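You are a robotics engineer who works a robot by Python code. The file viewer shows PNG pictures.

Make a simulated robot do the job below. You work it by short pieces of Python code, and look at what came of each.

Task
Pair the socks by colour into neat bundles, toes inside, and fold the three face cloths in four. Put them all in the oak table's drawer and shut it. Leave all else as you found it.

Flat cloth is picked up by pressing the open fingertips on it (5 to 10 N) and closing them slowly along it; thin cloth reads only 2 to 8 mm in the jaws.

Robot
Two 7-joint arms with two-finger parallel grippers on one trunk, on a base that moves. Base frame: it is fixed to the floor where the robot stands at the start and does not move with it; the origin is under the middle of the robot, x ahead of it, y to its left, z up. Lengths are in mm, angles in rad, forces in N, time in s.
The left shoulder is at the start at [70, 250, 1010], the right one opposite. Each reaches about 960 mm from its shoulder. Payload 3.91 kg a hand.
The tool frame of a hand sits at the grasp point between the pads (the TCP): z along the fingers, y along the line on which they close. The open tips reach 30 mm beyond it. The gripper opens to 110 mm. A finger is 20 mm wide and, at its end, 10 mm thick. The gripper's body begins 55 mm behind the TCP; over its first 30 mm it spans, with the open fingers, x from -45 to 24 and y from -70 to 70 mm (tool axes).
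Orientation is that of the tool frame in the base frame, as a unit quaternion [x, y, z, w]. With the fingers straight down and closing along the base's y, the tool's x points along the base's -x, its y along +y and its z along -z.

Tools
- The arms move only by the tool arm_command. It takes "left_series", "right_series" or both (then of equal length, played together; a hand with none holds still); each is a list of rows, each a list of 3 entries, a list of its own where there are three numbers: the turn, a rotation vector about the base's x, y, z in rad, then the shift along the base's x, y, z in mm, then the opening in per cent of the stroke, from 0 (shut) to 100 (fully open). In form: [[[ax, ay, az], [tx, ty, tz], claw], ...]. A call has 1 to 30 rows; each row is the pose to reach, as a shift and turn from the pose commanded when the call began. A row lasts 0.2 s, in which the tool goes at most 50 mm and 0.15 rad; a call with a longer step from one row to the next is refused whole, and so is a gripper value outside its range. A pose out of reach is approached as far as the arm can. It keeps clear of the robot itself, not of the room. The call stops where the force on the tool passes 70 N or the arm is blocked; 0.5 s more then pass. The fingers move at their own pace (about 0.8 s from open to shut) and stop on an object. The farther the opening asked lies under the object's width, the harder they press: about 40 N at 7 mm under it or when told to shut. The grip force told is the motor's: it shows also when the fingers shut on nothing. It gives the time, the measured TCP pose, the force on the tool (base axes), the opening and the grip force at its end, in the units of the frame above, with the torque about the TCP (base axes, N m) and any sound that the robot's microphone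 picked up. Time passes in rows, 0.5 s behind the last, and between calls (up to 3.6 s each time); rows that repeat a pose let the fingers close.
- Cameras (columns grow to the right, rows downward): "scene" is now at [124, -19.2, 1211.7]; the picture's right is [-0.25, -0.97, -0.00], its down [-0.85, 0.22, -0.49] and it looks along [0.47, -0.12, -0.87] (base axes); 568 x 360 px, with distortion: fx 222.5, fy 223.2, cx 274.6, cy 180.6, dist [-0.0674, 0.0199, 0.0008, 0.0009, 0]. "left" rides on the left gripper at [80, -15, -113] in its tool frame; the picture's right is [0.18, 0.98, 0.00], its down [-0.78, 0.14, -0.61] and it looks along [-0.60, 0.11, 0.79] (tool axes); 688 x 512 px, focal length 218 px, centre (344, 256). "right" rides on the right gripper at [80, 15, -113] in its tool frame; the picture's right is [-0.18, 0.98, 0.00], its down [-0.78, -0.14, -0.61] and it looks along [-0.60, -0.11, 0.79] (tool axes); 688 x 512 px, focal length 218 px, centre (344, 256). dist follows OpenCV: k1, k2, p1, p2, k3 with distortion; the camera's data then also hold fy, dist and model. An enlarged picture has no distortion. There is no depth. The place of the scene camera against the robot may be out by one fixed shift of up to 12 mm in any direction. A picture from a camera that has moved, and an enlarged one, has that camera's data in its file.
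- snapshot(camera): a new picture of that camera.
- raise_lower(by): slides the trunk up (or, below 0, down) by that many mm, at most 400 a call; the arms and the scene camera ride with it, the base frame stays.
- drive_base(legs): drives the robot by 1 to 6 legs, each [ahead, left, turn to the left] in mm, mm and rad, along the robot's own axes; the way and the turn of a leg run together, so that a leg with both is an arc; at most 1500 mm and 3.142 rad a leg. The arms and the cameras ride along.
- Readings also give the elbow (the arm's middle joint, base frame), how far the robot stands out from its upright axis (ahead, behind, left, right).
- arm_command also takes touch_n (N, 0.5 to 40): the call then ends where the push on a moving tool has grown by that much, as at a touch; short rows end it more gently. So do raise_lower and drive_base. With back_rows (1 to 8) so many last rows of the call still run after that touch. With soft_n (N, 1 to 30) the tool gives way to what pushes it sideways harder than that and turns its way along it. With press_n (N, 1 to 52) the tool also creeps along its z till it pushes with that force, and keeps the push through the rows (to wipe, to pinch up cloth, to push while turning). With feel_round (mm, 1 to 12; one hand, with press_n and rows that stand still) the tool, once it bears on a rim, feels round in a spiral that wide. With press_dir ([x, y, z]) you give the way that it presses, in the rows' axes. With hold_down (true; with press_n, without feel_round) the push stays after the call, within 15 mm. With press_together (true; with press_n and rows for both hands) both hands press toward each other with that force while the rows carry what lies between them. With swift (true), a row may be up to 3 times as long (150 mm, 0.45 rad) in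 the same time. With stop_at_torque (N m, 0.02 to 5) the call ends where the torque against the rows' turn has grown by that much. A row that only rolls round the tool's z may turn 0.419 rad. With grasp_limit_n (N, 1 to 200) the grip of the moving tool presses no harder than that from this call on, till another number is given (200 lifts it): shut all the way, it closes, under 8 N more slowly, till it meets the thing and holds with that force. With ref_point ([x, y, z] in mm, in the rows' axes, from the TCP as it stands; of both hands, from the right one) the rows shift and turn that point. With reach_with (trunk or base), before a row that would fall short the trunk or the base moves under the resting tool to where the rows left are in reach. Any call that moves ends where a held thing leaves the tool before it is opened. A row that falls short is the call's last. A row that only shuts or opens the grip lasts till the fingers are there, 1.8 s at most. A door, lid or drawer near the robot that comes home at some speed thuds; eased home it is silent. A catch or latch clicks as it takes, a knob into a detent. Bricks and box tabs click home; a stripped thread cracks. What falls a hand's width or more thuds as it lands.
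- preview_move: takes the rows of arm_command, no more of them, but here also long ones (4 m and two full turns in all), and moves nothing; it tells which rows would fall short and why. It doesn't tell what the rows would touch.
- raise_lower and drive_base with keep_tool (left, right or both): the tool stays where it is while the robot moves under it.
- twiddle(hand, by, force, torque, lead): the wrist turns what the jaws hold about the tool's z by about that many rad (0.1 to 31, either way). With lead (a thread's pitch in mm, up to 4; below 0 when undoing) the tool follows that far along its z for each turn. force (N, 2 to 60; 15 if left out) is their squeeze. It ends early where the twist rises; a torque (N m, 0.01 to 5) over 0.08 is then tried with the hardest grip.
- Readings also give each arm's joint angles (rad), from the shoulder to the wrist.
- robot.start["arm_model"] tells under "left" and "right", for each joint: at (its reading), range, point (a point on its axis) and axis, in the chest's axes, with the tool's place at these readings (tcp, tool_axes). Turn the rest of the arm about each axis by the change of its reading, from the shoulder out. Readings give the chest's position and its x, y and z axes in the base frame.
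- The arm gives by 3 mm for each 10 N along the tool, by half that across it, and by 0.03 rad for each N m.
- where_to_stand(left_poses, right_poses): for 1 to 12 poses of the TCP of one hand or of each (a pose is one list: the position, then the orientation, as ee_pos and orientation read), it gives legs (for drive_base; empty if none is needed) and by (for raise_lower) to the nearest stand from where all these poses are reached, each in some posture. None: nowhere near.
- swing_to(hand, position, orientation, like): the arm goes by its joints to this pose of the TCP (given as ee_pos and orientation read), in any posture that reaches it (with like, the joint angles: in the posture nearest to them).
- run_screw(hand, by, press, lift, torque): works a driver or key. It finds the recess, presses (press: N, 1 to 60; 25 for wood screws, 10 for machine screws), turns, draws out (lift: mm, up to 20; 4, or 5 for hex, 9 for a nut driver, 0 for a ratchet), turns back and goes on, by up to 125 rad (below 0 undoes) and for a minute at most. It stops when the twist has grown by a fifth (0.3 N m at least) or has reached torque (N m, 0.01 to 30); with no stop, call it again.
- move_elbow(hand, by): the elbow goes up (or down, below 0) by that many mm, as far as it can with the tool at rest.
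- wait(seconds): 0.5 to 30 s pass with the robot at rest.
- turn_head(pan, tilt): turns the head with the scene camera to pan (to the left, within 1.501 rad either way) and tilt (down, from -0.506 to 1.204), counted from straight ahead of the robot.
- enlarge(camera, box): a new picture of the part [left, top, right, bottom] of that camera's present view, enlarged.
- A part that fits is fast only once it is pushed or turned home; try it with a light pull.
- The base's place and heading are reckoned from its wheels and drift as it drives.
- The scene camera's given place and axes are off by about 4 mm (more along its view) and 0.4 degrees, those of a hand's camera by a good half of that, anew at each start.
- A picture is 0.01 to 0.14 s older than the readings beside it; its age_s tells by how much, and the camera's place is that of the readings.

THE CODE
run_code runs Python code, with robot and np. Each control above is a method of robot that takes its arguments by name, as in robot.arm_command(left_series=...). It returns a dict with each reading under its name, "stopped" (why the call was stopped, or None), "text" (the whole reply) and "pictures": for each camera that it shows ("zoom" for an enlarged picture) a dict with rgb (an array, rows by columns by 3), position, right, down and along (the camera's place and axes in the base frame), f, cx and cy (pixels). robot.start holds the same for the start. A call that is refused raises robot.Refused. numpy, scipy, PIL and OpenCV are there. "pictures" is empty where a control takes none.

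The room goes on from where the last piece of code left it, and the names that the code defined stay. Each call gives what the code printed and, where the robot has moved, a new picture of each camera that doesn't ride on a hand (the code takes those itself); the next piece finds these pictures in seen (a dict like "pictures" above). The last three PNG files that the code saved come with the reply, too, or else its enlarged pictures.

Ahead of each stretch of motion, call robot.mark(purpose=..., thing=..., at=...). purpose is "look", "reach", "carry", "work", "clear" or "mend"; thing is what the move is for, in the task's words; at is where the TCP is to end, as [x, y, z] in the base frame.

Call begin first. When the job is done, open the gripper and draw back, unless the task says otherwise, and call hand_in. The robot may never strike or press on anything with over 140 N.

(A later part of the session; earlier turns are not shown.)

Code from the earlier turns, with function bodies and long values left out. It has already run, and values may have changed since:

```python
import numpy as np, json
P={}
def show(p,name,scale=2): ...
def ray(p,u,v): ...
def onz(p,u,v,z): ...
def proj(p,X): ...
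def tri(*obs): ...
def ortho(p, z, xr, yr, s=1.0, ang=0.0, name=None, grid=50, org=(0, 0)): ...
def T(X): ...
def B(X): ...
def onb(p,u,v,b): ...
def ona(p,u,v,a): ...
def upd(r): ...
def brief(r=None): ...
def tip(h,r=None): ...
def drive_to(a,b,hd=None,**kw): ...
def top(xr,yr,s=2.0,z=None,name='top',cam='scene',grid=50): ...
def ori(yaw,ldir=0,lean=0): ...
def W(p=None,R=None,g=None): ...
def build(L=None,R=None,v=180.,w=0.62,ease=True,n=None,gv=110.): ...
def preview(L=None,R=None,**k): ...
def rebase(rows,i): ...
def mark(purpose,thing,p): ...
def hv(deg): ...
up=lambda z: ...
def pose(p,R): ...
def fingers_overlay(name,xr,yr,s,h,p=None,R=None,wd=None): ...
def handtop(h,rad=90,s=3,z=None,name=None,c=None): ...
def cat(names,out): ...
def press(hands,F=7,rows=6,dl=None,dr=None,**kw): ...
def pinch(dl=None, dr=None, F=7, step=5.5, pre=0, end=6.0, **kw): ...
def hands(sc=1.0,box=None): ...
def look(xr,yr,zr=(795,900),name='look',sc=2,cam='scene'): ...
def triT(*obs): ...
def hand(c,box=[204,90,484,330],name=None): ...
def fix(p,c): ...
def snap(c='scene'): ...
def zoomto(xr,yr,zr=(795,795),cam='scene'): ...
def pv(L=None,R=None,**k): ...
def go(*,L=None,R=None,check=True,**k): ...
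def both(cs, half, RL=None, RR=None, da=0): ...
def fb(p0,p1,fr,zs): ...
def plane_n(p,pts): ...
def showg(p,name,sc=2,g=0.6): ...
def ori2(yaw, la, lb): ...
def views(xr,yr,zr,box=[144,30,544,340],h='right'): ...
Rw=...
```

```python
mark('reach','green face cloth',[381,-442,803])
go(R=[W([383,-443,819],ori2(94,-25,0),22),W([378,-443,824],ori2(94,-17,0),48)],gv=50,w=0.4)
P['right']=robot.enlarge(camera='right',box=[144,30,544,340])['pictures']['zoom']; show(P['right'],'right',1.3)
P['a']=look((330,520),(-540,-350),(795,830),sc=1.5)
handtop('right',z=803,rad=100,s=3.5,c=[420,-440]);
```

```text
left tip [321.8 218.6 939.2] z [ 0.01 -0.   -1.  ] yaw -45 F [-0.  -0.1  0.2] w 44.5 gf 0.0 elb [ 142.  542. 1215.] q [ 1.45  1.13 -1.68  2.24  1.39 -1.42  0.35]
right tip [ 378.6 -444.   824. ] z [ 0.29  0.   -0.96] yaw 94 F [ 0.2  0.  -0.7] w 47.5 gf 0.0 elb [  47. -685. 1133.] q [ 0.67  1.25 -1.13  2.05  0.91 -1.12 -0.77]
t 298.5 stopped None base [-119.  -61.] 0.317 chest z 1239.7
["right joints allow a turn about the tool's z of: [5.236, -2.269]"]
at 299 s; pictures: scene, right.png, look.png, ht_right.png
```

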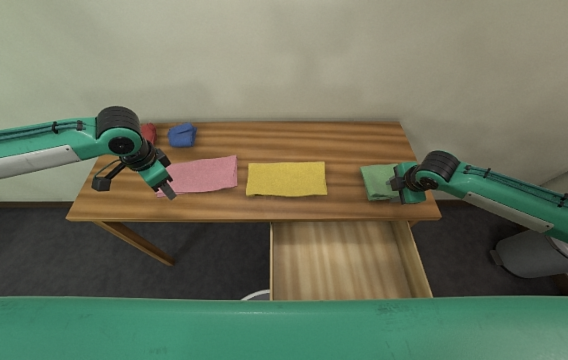

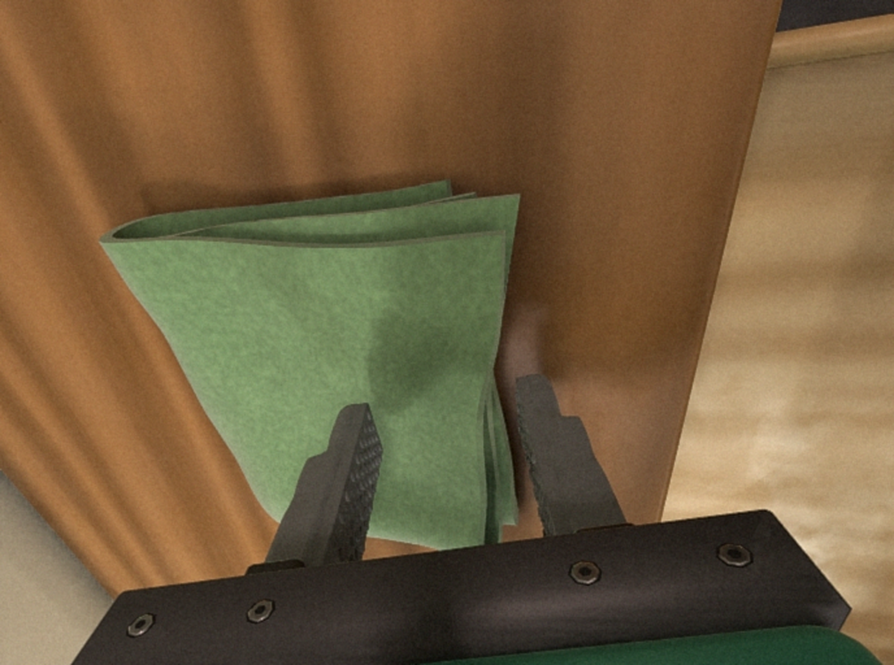

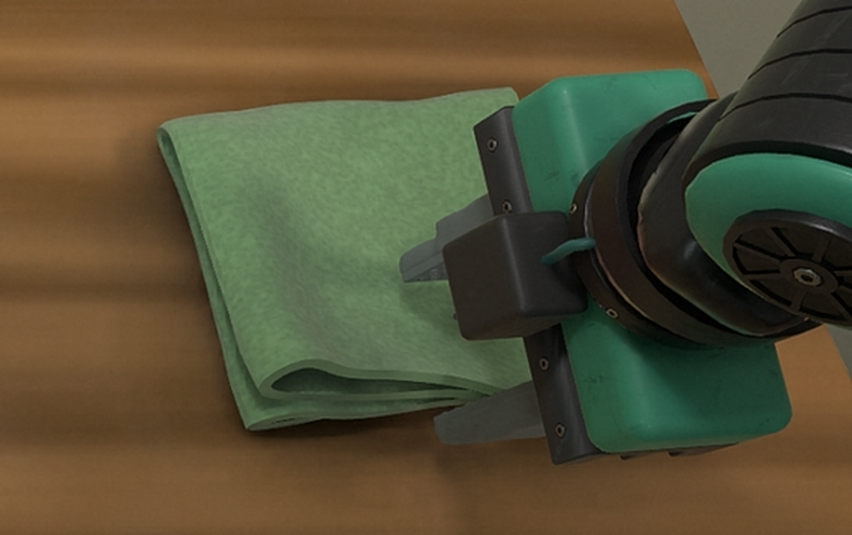

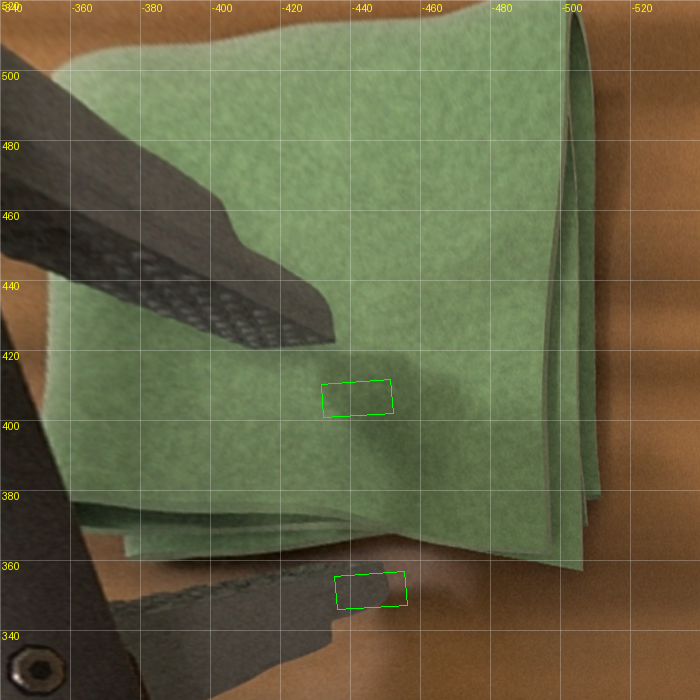

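```python
go(R=[W([384,-442,806],ori2(92,-17,0))],v=60,quiet=True)
r=press(('right',),7,5); assert T(r['right_force'])[2]>3
hand('right',[204,90,484,330],name='before')
r=pinch(None,hv(2)*0.95,end=11,step=5)
hand('right',[204,90,484,330])
P['a']=look((330,520),(-540,-350),(795,830),sc=1.5)
```

```text
left tip [321.4 218.8 939.3] z [ 0.01 -0.   -1.  ] yaw -45 F [ 0.1 -0.1  0.2] w 44.5 gf 0.0 elb [ 143.  542. 1215.] q [ 1.45  1.13 -1.68  2.24  1.39 -1.42  0.35]
right tip [ 383.3 -441.7  805.6] z [ 0.29  0.   -0.96] yaw 92 F [-1.8 -0.7  6.3] w 47.5 gf 0.0 elb [  53. -680. 1121.] q [ 0.66  1.21 -1.13  2.01  0.89 -1.11 -0.75]
t 300.9 stopped None base [-119.  -61.] 0.317 chest z 1239.8
["right joints allow a turn about the tool's z of: [5.061, -2.269]"]
left tip [321.4 219.2 939.3] z [ 0.01 -0.   -1.  ] yaw -45 F [-0.  -0.1  0.3] w 44.5 gf 0.2 elb [ 143.  542. 1215.] q [ 1.45  1.13 -1.68  2.24  1.39 -1.42  0.35]
right tip [ 402.7 -439.9  806.4] z [ 0.3   0.   -0.95] yaw 92 F [-0.6  0.4  8. ] w 11.0 gf 40.2 elb [  63. -674. 1113.] q [ 0.68  1.18 -1.13  1.97  0.89 -1.12 -0.76]
t 303.3 stopped None base [-119.  -61.] 0.317 chest z 1239.8
["right joints allow a turn about the tool's z of: [5.061, -2.269]"]
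at 303 s; pictures: scene, before.png, right.png, look.png
```

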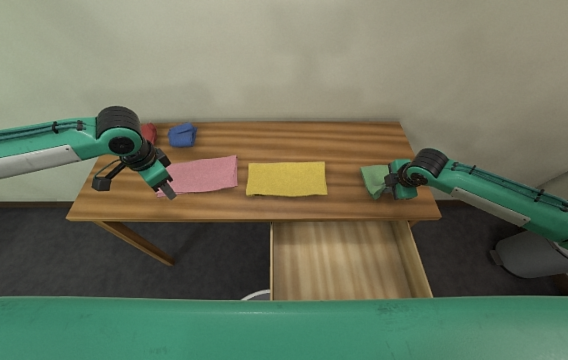

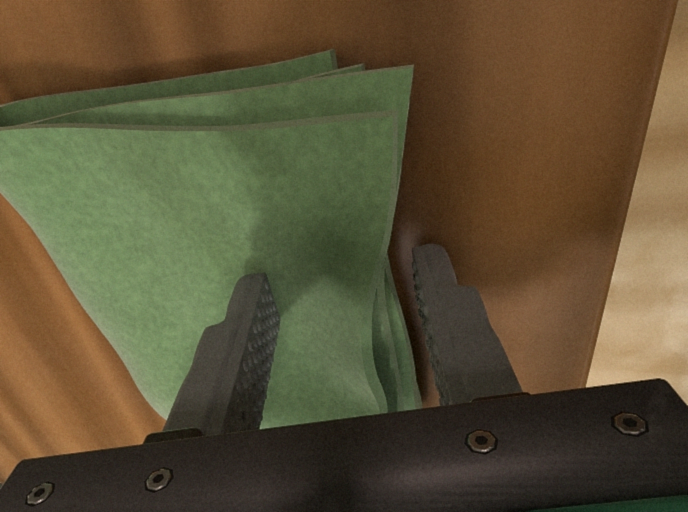

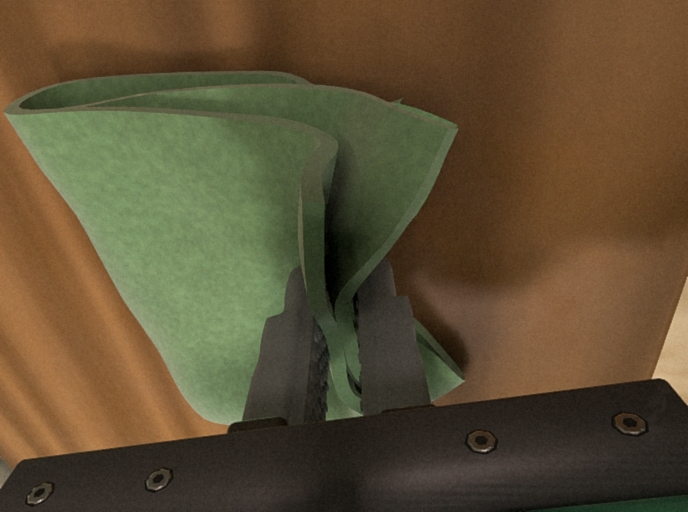

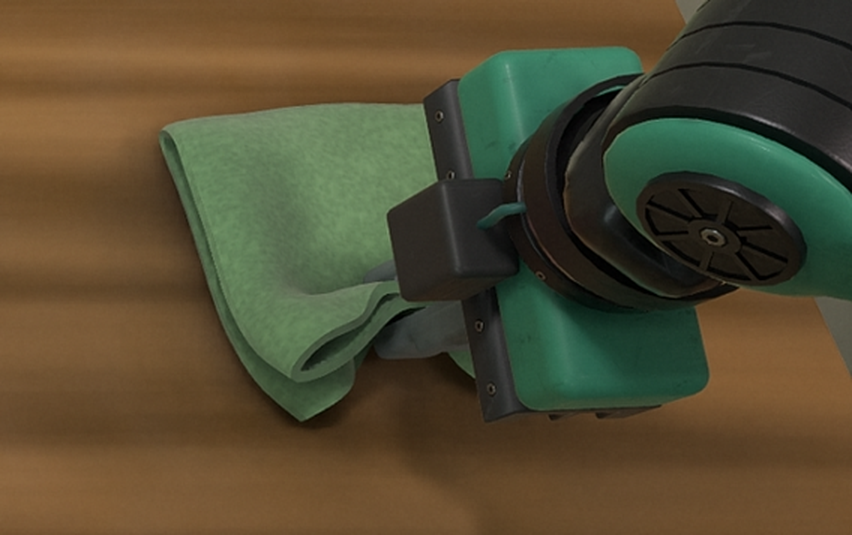

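```python
mark('carry','green face cloth',[178,-438,652])
go(R=[W([396,-440,830],ori2(91,-24,0)),W([360,-439,850],ori2(90,-32,0)),W([320,-438,850],ori2(90,-35,0))],v=90,w=0.45)
hand('right',[144,30,544,340])
P['a']=look((290,480),(-540,-350),(795,860),sc=1.5)
q=look((290,440),(-520,-360),(795,870),sc=1.3,cam='left',name='left')
```

```text
left tip [321.9 218.6 939.4] z [ 0.01 -0.   -1.  ] yaw -45 F [ 0.1 -0.   0.1] w 44.5 gf 0.0 elb [ 143.  542. 1215.] q [ 1.45  1.13 -1.68  2.24  1.39 -1.42  0.35]
right tip [ 319.5 -439.5  846.3] z [ 0.57 -0.   -0.83] yaw 90 F [ 0.2  0.  -0.7] w 9.8 gf 35.9 elb [ -14. -706. 1183.] q [ 0.43  1.45 -1.13  2.32  0.35 -0.91 -0.27]
t 305.4 stopped None base [-119.  -61.] 0.317 chest z 1239.7
["right joints allow a turn about the tool's z of: [3.316, -2.793]"]
at 305 s; pictures: scene, right.png, look.png, left.png
```

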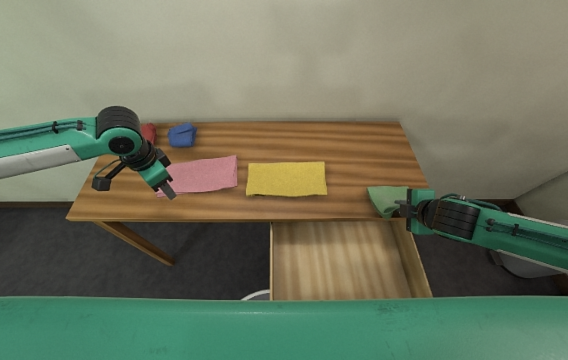

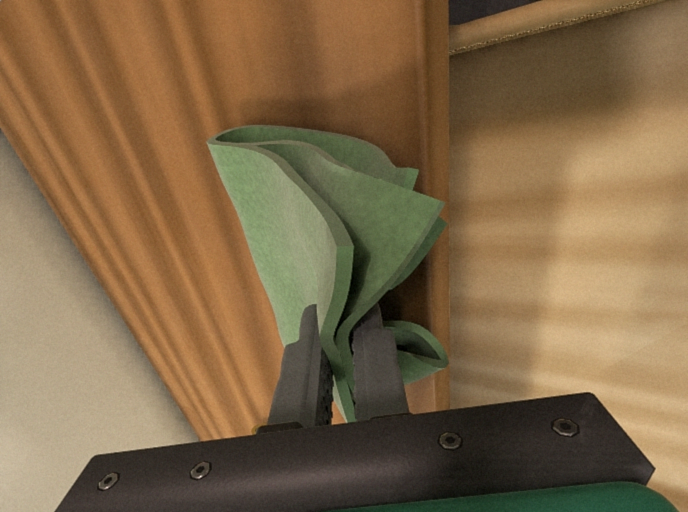

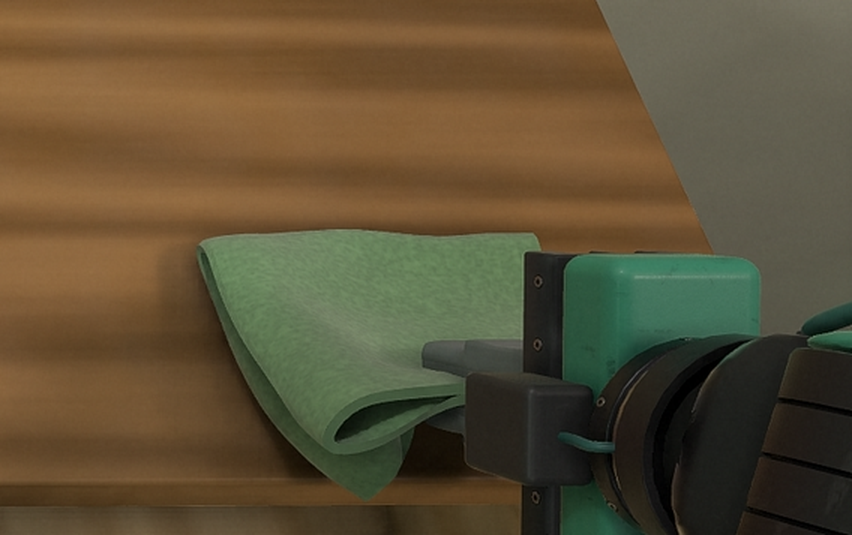

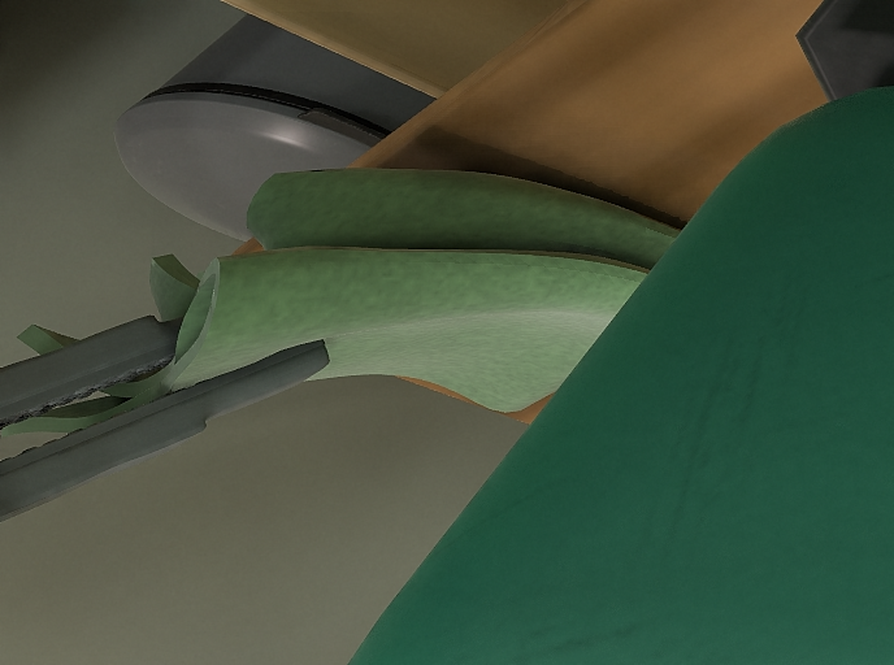

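```python
bb=-438
Rw=[W([310,bb,895],ori2(90,-24,0)),W([275,bb,912],ori2(90,-18,0)),W([248,bb,880],ori2(90,-18,0)),W([258,bb,815],ori2(90,-28,0)),W([274,bb,755],ori2(90,-36,0))]
go(R=Rw,v=120,w=0.45)
views((220,330),(-520,-360),(633,790),box=[184,40,504,320])
```

```text
left tip [321.7 218.6 939.4] z [ 0.01 -0.   -1.  ] yaw -45 F [-0.1  0.   0.1] w 44.5 gf 0.0 elb [ 143.  542. 1215.] q [ 1.45  1.13 -1.68  2.24  1.39 -1.42  0.35]
right tip [ 273.9 -437.4  754.5] z [ 0.59  0.   -0.81] yaw 90 F [ 0.3  0.3 -0.7] w 9.8 gf 35.7 elb [ -18. -698. 1142.] q [ 0.24  1.36 -1.23  2.21 -0.06 -0.83 -0.03]
t 308.6 stopped None base [-119.  -61.] 0.317 chest z 1239.7
["right joints allow a turn about the tool's z of: [5.061, -3.142]"]
at 309 s; pictures: scene, right.png, look.png, left.png
```

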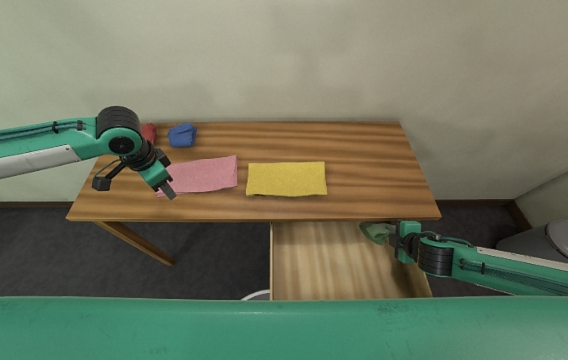

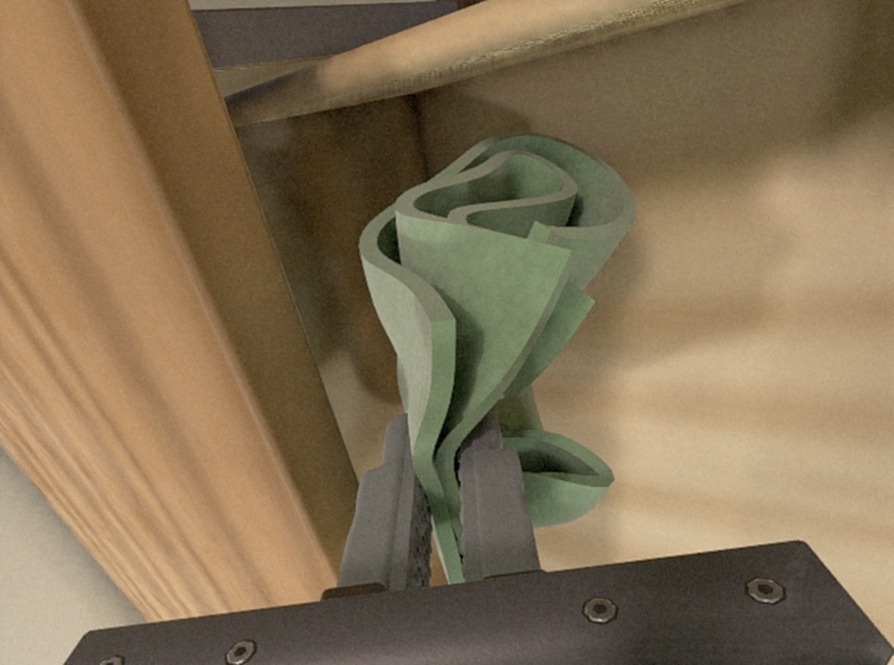

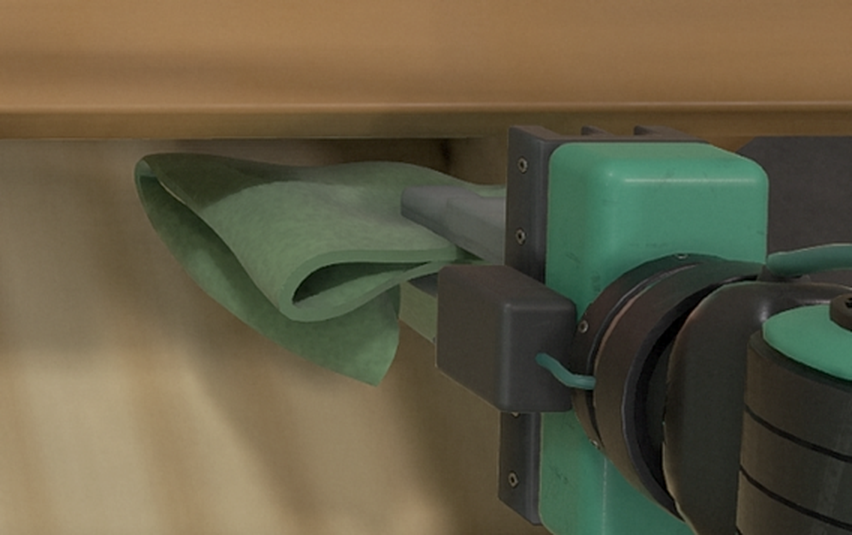

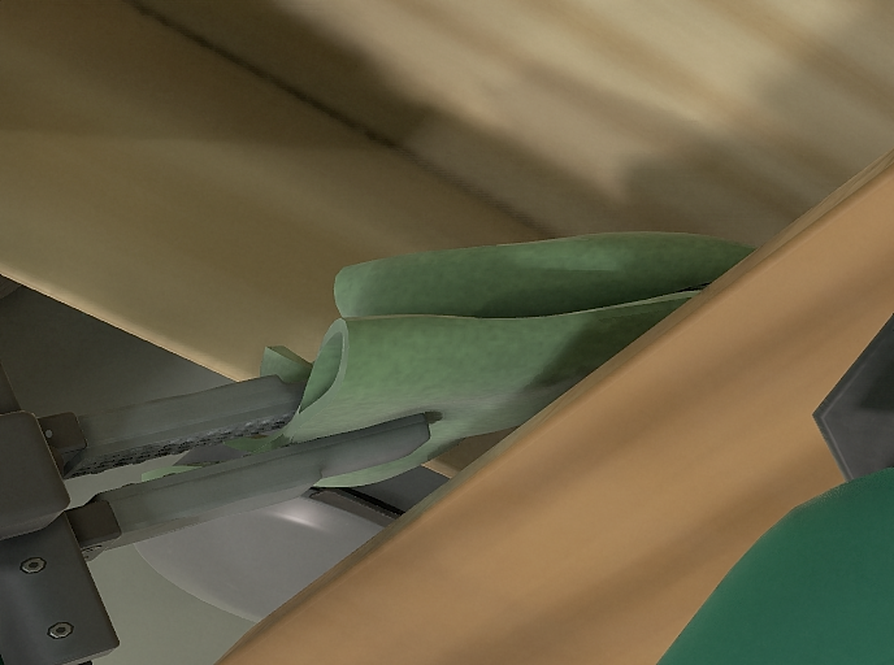

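```python
Rw=[W([262,bb,728]),W([235,bb,692],ori2(90,-36,0)),W([208,bb,662],ori2(90,-35,0)),W([188,bb,649],ori2(90,-34,0))]
go(R=Rw,v=90,w=0.45)
views((140,320),(-520,-360),(633,690),box=[144,30,544,340])
```

```text
left tip [321.8 218.6 939.4] z [ 0.01 -0.   -1.  ] yaw -45 F [-0.1  0.1  0. ] w 44.5 gf 0.1 elb [ 143.  542. 1215.] q [ 1.45  1.13 -1.68  2.24  1.39 -1.42  0.35]
right tip [ 187.6 -438.   649.9] z [ 0.56  0.   -0.83] yaw 90 F [ 0.8  0.1 -0.2] w 9.8 gf 35.5 elb [ -36. -683. 1093.] q [ 0.06  1.24 -1.33  2.03 -0.44 -0.8   0.22]
t 312.1 stopped None base [-119.  -61.] 0.317 chest z 1239.5
["right joints allow a turn about the tool's z of: [5.236, -3.491]"]
at 312 s; pictures: scene, right.png, look.png, left.png
```

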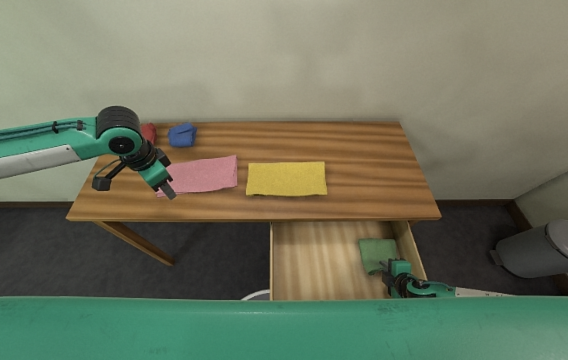

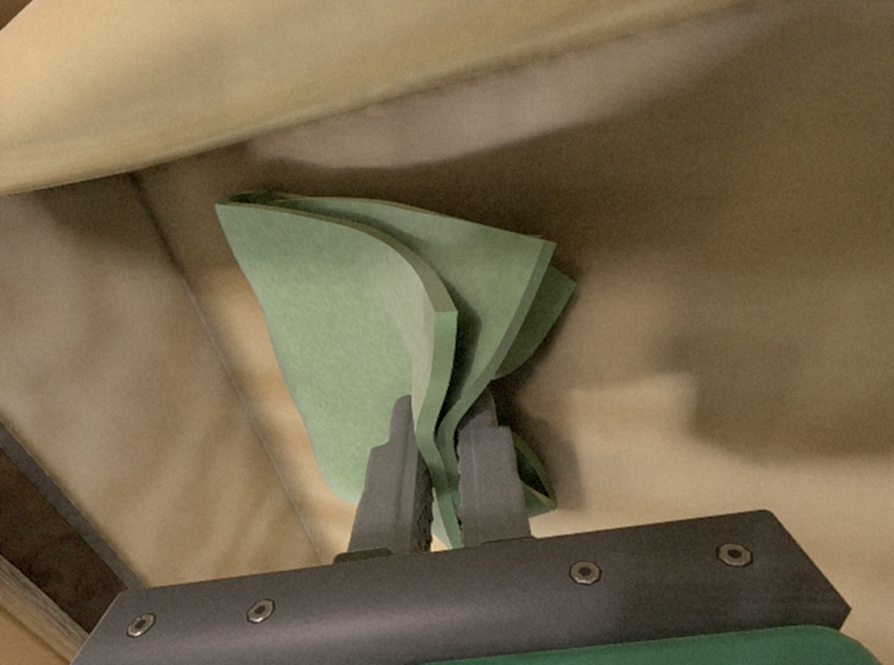

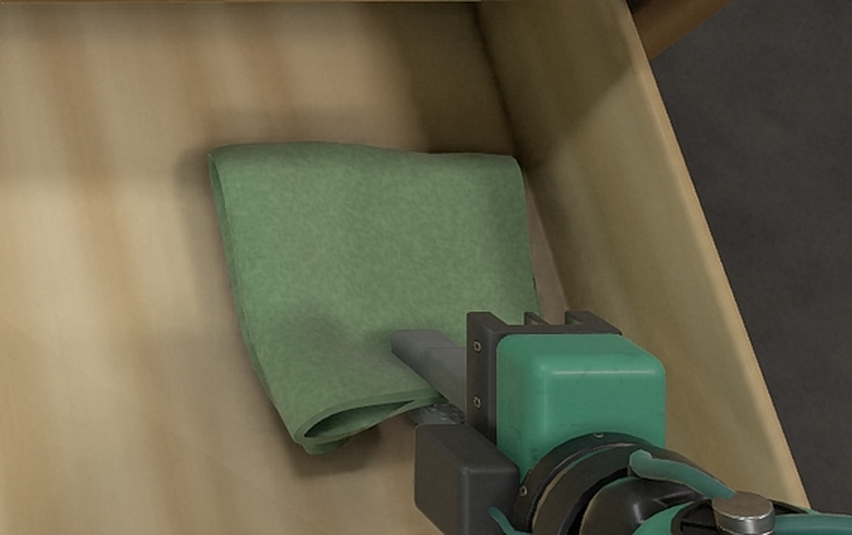

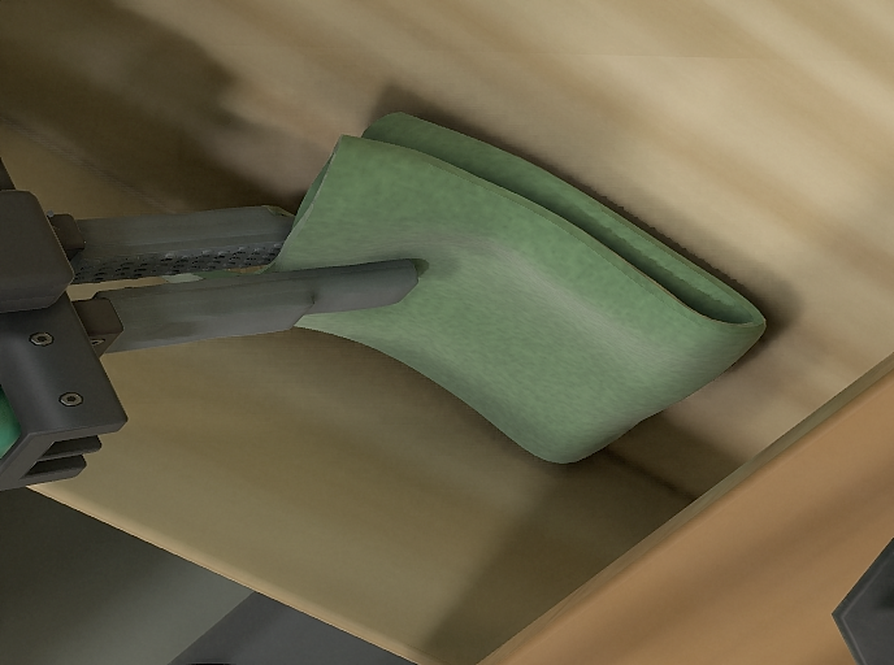

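```python
def release_back(h,lean,wd=28,down=6,back=38):
    p0=tip(h)[0].copy(); s,c=np.sin(np.radians(lean)),np.cos(np.radians(lean)); nr=np.array([c,0,s])
    p1=p0+up(-down)+nr*(wd-10)/2
    k='L' if h=='left' else 'R'
    go(**{k:[W(p0+up(-down),g=10),W(p1,g=wd)]},gv=45,v=40,ease=False,quiet=True) if False else go(**{k:[W(p1,g=wd)]},gv=40,ease=False,quiet=True)
    return p1+[-back,0,3]
mark('clear','green face cloth',[150,-438,700])
p2=release_back('right',34)
go(R=[W(p2),W(p2+[-8,0,45],ori2(90,-28,0))],v=80,w=0.4,quiet=True)
views((120,320),(-520,-360),(633,660),box=[84,10,544,340])
```

```text
at 316 s; pictures: scene, right.png, look.png, left.png
```

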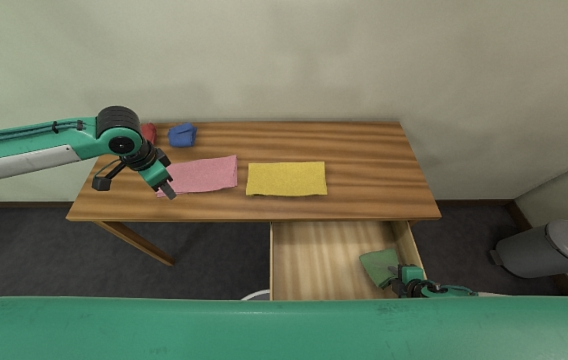

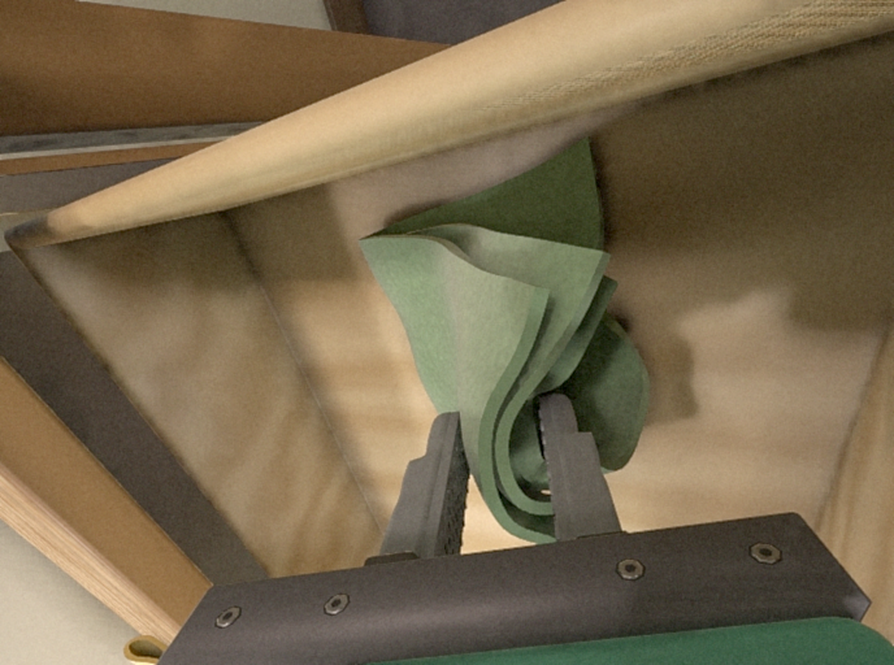

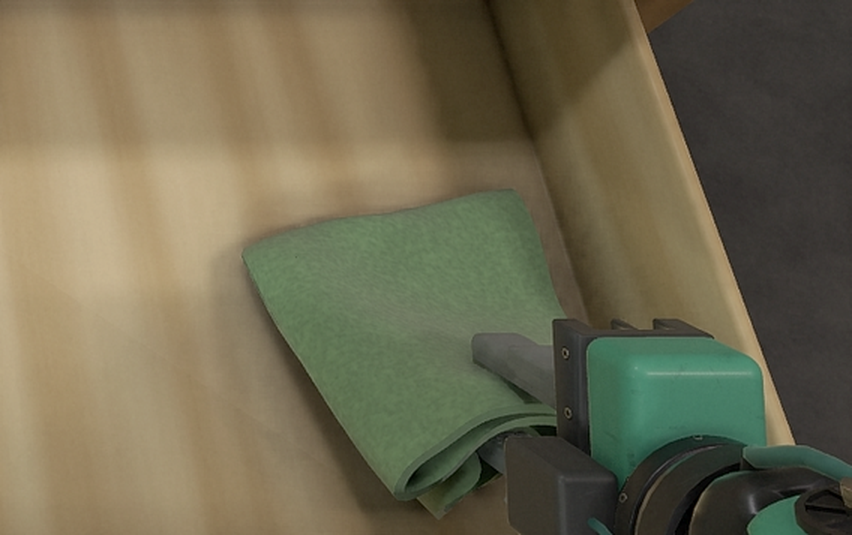

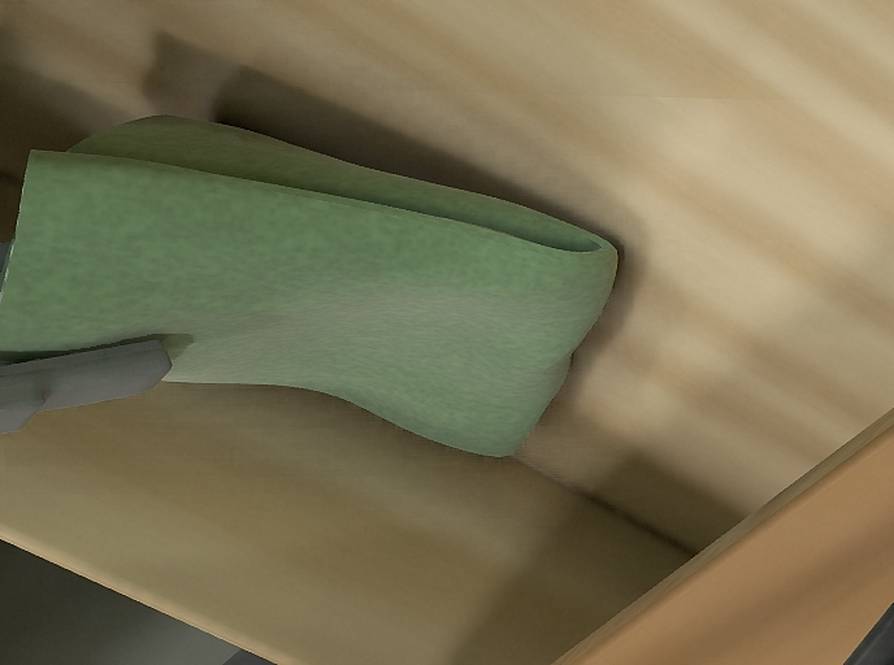

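```python
brief()
for n,uv,z in [('bottom corner',(590,140),629),('bottom edge',(603,245),629),('M right',(360,239),640),('tube low',(648,400),645)]: print(n,T(onz(P['right'],uv[0]/1.3,uv[1]/1.3,z)).round())
for n,uv,z in [('M left',(243,255),642),('M right',(515,190),640)]: print(n,T(onz(P['a'],uv[0]/1.5,uv[1]/1.5,z)).round())
print('top tube end',triT((P['a'],400/1.5,498/1.5),(P['left'],32/1.3,152/1.3)))
```

```text
left tip [321.8 218.6 939.3] z [ 0.01 -0.   -1.  ] yaw -45 F [-0.1  0.   0.2] w 44.5 gf 0.1 elb [ 143.  542. 1215.] q [ 1.45  1.13 -1.68  2.24  1.39 -1.42  0.35]
right tip [ 148.7 -437.5  696.9] z [ 0.47 -0.   -0.88] yaw 90 F [-0.   0.2 -0.7] w 27.7 gf 0.8 elb [ -41. -698. 1140.] q [ 0.04  1.37 -1.33  2.21 -0.3  -0.85  0.15]
t 315.4 stopped None base [-119.  -61.] 0.317 chest z 1239.5
["right joints allow a turn about the tool's z of: [5.061, -3.316]"]
bottom corner [ 135. -518.  629.]
bottom edge [ 132. -484.  629.]
M right [ 250. -501.  640.]
tube low [ 109. -426.  645.]
M left [ 221. -366.  642.]
M right [ 251. -501.  640.]
top tube end (array([ 111.3, -389.6,  688.4]), [2.9, 2.9])
at 316 s; pictures: none, as the robot has not moved
```

```python
mark('mend','green face cloth',[190,-434,643])
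go(R=[W([172,-436,668],ori2(87,-20,0)),W([192,-433,645],ori2(84,-10,0))],v=60,w=0.35)
views((120,320),(-520,-360),(633,660),box=[124,30,544,340])
```

```text
left tip [321.7 219.  939.1] z [ 0.01 -0.   -1.  ] yaw -45 F [-0.  -0.1  0.1] w 44.5 gf 0.0 elb [ 143.  542. 1216.] q [ 1.45  1.13 -1.68  2.24  1.38 -1.42  0.35]
right tip [ 191.  -433.2  646.9] z [ 0.17 -0.   -0.99] yaw 84 F [-1.8 -0.   5.7] w 27.8 gf 0.5 elb [   3. -681. 1096.] q [ 0.32  1.22 -1.37  2.02  0.44 -0.87 -0.27]
t 318.0 stopped None base [-119.  -61.] 0.317 chest z 1240.6
["right joints allow a turn about the tool's z of: [4.887, -3.316]"]
at 318 s; pictures: scene, right.png, look.png, left.png
```

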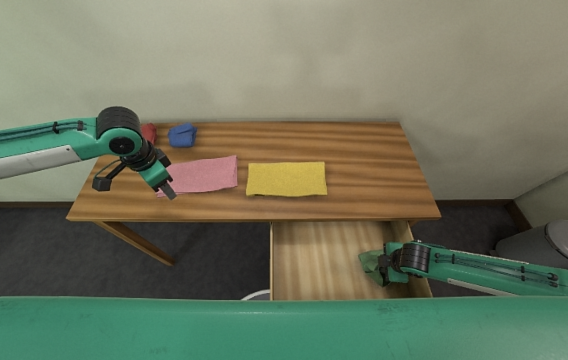

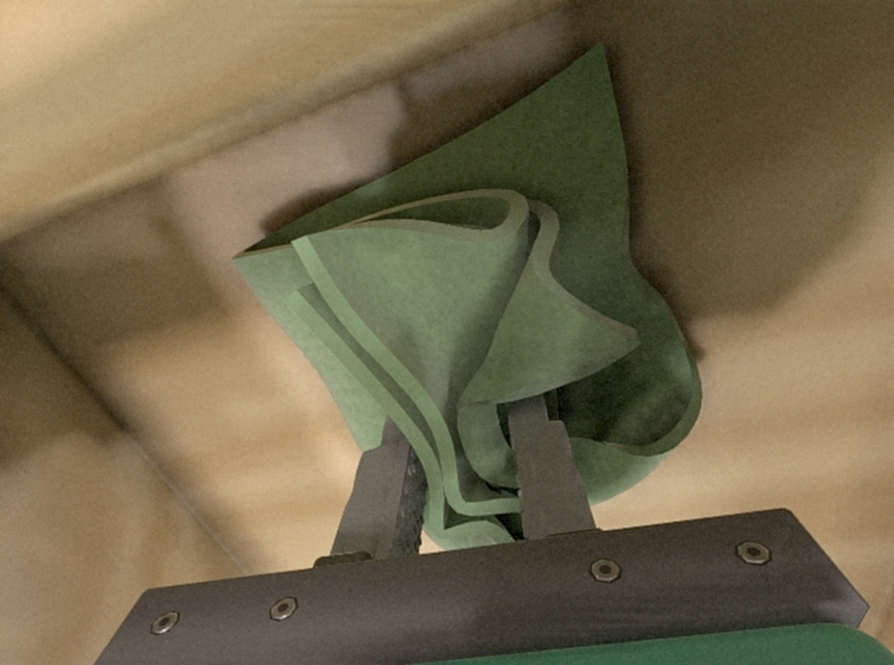

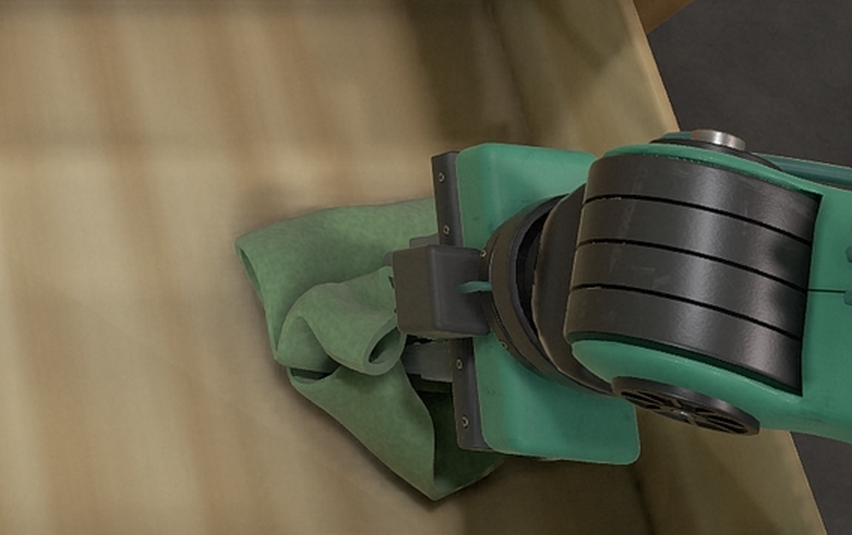

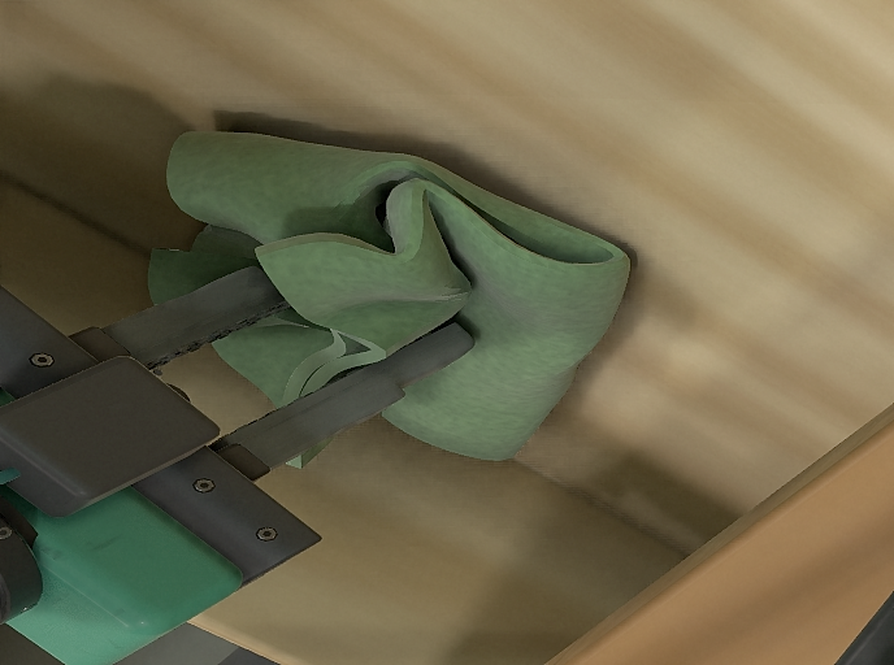

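```python
go(R=[W([182,-434,660],ori2(86,-12,0)),W([158,-438,664],ori2(92,-14,0)),W([138,-443,655],ori2(98,-8,0))],v=55,w=0.35)
views((90,280),(-520,-350),(633,660),box=[124,30,544,340])
```

```text
left tip [321.9 218.7 939.3] z [ 0.01 -0.   -1.  ] yaw -45 F [ 0.  -0.2  0. ] w 44.5 gf 0.0 elb [ 143.  542. 1216.] q [ 1.45  1.13 -1.68  2.24  1.39 -1.42  0.35]
right tip [ 139.4 -442.6  653.2] z [ 0.14  0.   -0.99] yaw 98 F [ 0.2  0.5 -0.5] w 27.7 gf 0.0 elb [ -13. -691. 1120.] q [ 0.27  1.3  -1.43  2.09  0.36 -0.83 -0.42]
t 319.9 stopped None base [-119.  -61.] 0.317 chest z 1240.5
["right joints allow a turn about the tool's z of: [5.236, -2.967]"]
at 320 s; pictures: scene, right.png, look.png, left.png
```

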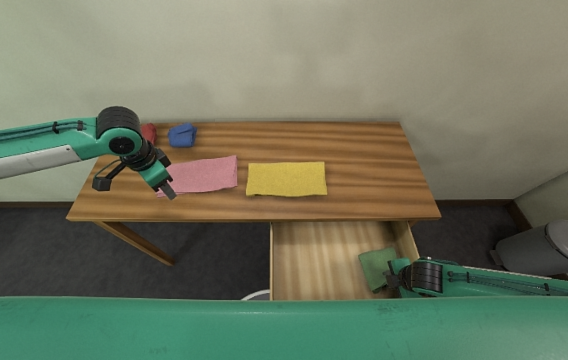

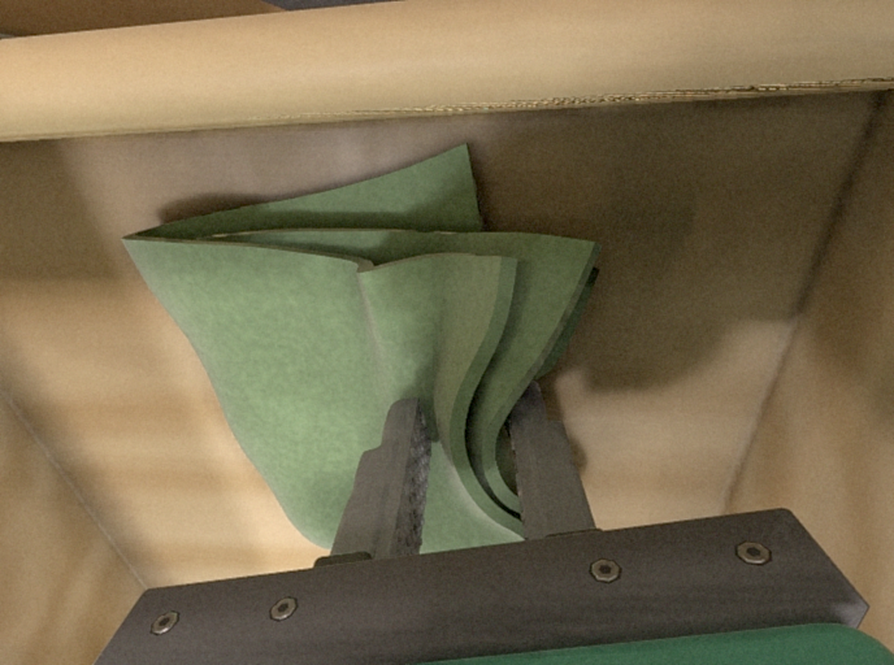

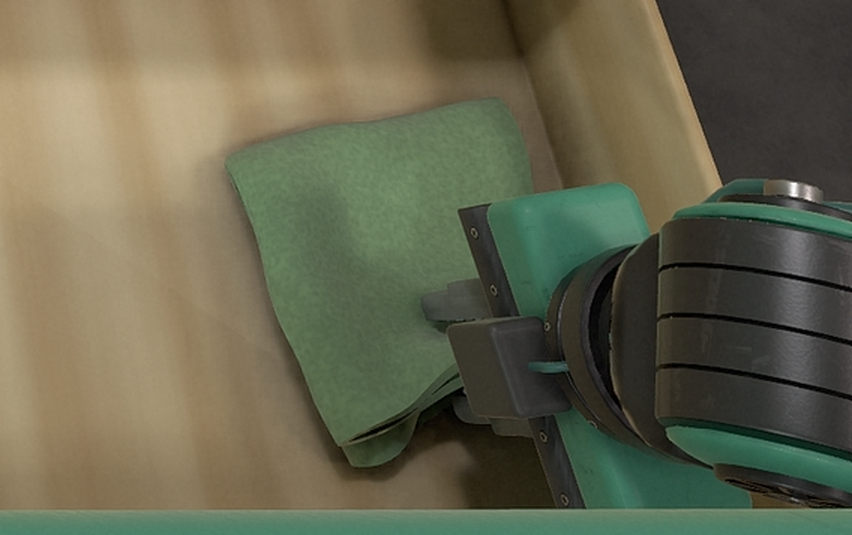

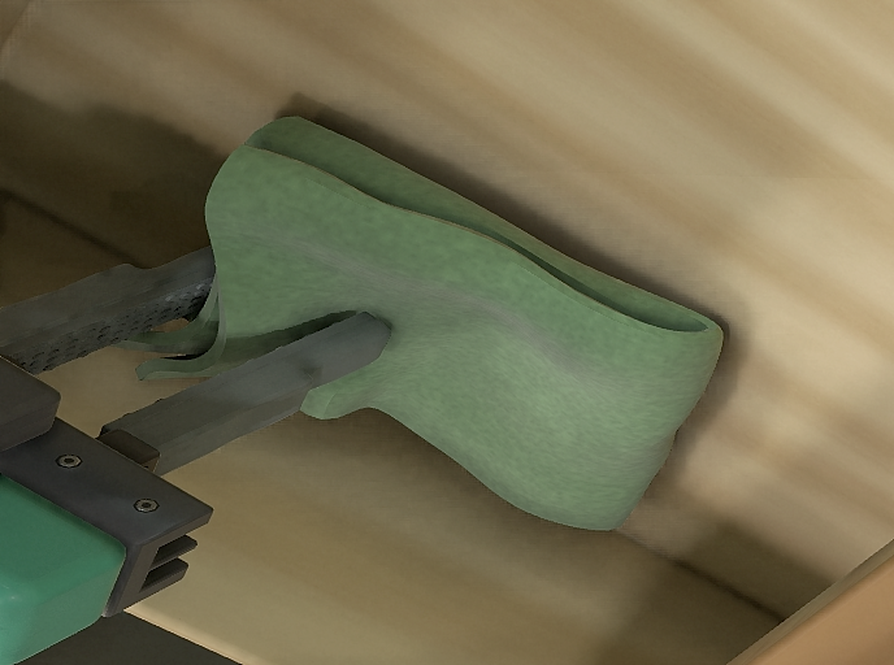

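```python
brief()
views((40,330),(-560,-300),(620,700))
```

```text
left tip [321.9 218.7 939.3] z [ 0.01 -0.   -1.  ] yaw -45 F [ 0.  -0.2  0. ] w 44.5 gf 0.0 elb [ 143.  542. 1216.] q [ 1.45  1.13 -1.68  2.24  1.39 -1.42  0.35]
right tip [ 139.4 -442.6  653.2] z [ 0.14  0.   -0.99] yaw 98 F [ 0.2  0.5 -0.5] w 27.7 gf 0.0 elb [ -13. -691. 1120.] q [ 0.27  1.3  -1.43  2.09  0.36 -0.83 -0.42]
t 319.9 stopped None base [-119.  -61.] 0.317 chest z 1240.5
["right joints allow a turn about the tool's z of: [5.236, -2.967]"]
at 320 s; pictures: right.png, look.png, left.png
```

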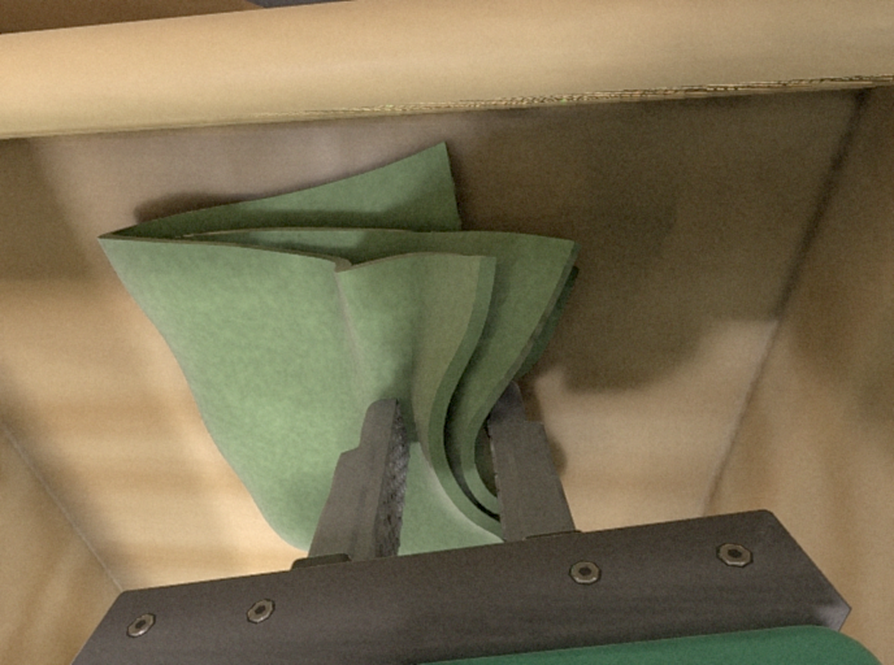

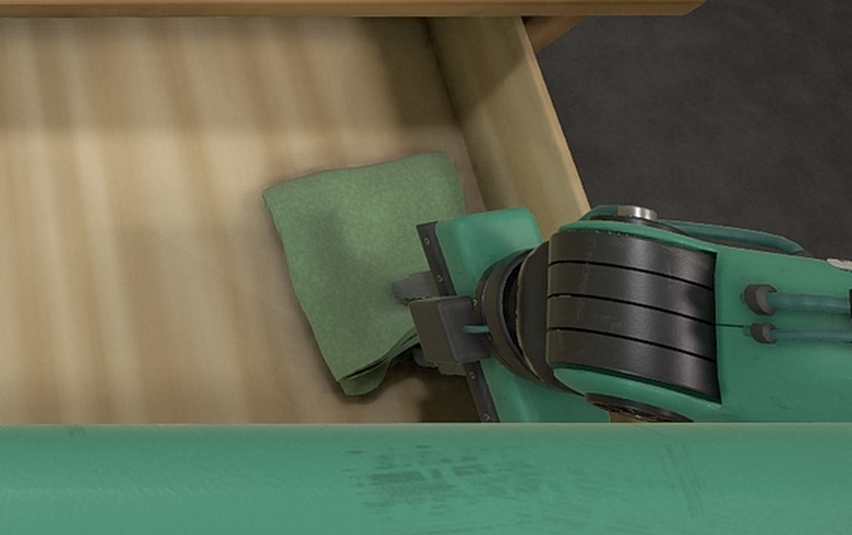

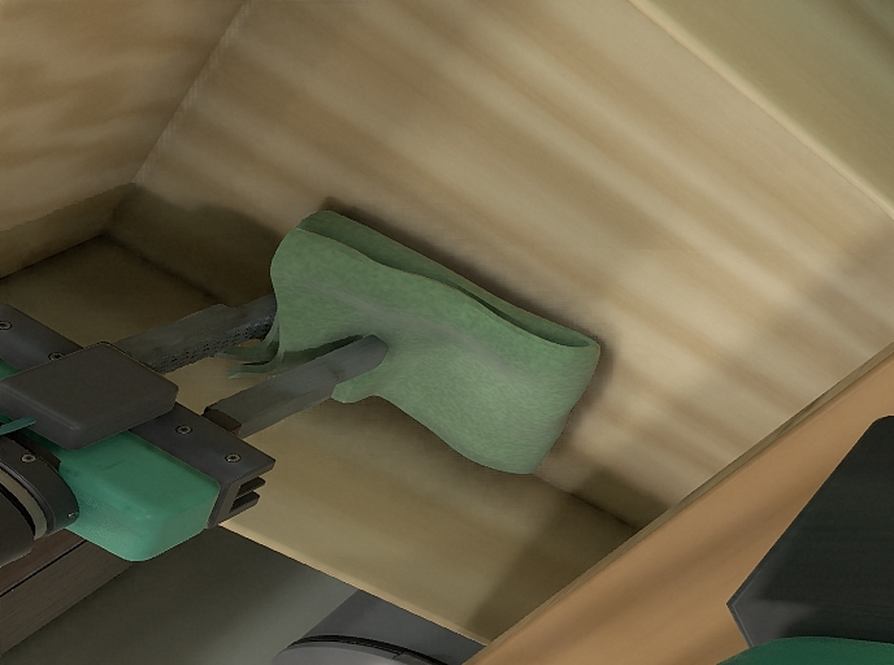

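```python
mark('clear','green face cloth',[120,-446,642])
r=go(R=[W([137,-443,642],ori2(98,-2,0),34),W([119,-445.5,641],ori2(98,2,0),70)],v=50,gv=50)
views((40,330),(-560,-300),(620,700))
```

```text
left tip [321.7 218.8 939.3] z [ 0.01 -0.   -1.  ] yaw -45 F [ 0.1 -0.1  0.1] w 44.5 gf 0.0 elb [ 143.  542. 1216.] q [ 1.45  1.13 -1.68  2.24  1.39 -1.42  0.35]
right tip [ 119.3 -445.8  641.2] z [-0.03  0.01 -1.  ] yaw 98 F [1.3 0.3 2. ] w 70.0 gf 0.6 elb [  -4. -689. 1113.] q [ 0.33  1.28 -1.46  2.04  0.62 -0.88 -0.61]
t 321.7 stopped None base [-119.  -61.] 0.317 chest z 1240.5
["right joints allow a turn about the tool's z of: [5.236, -2.793]"]
at 322 s; pictures: scene, right.png, look.png, left.png
```

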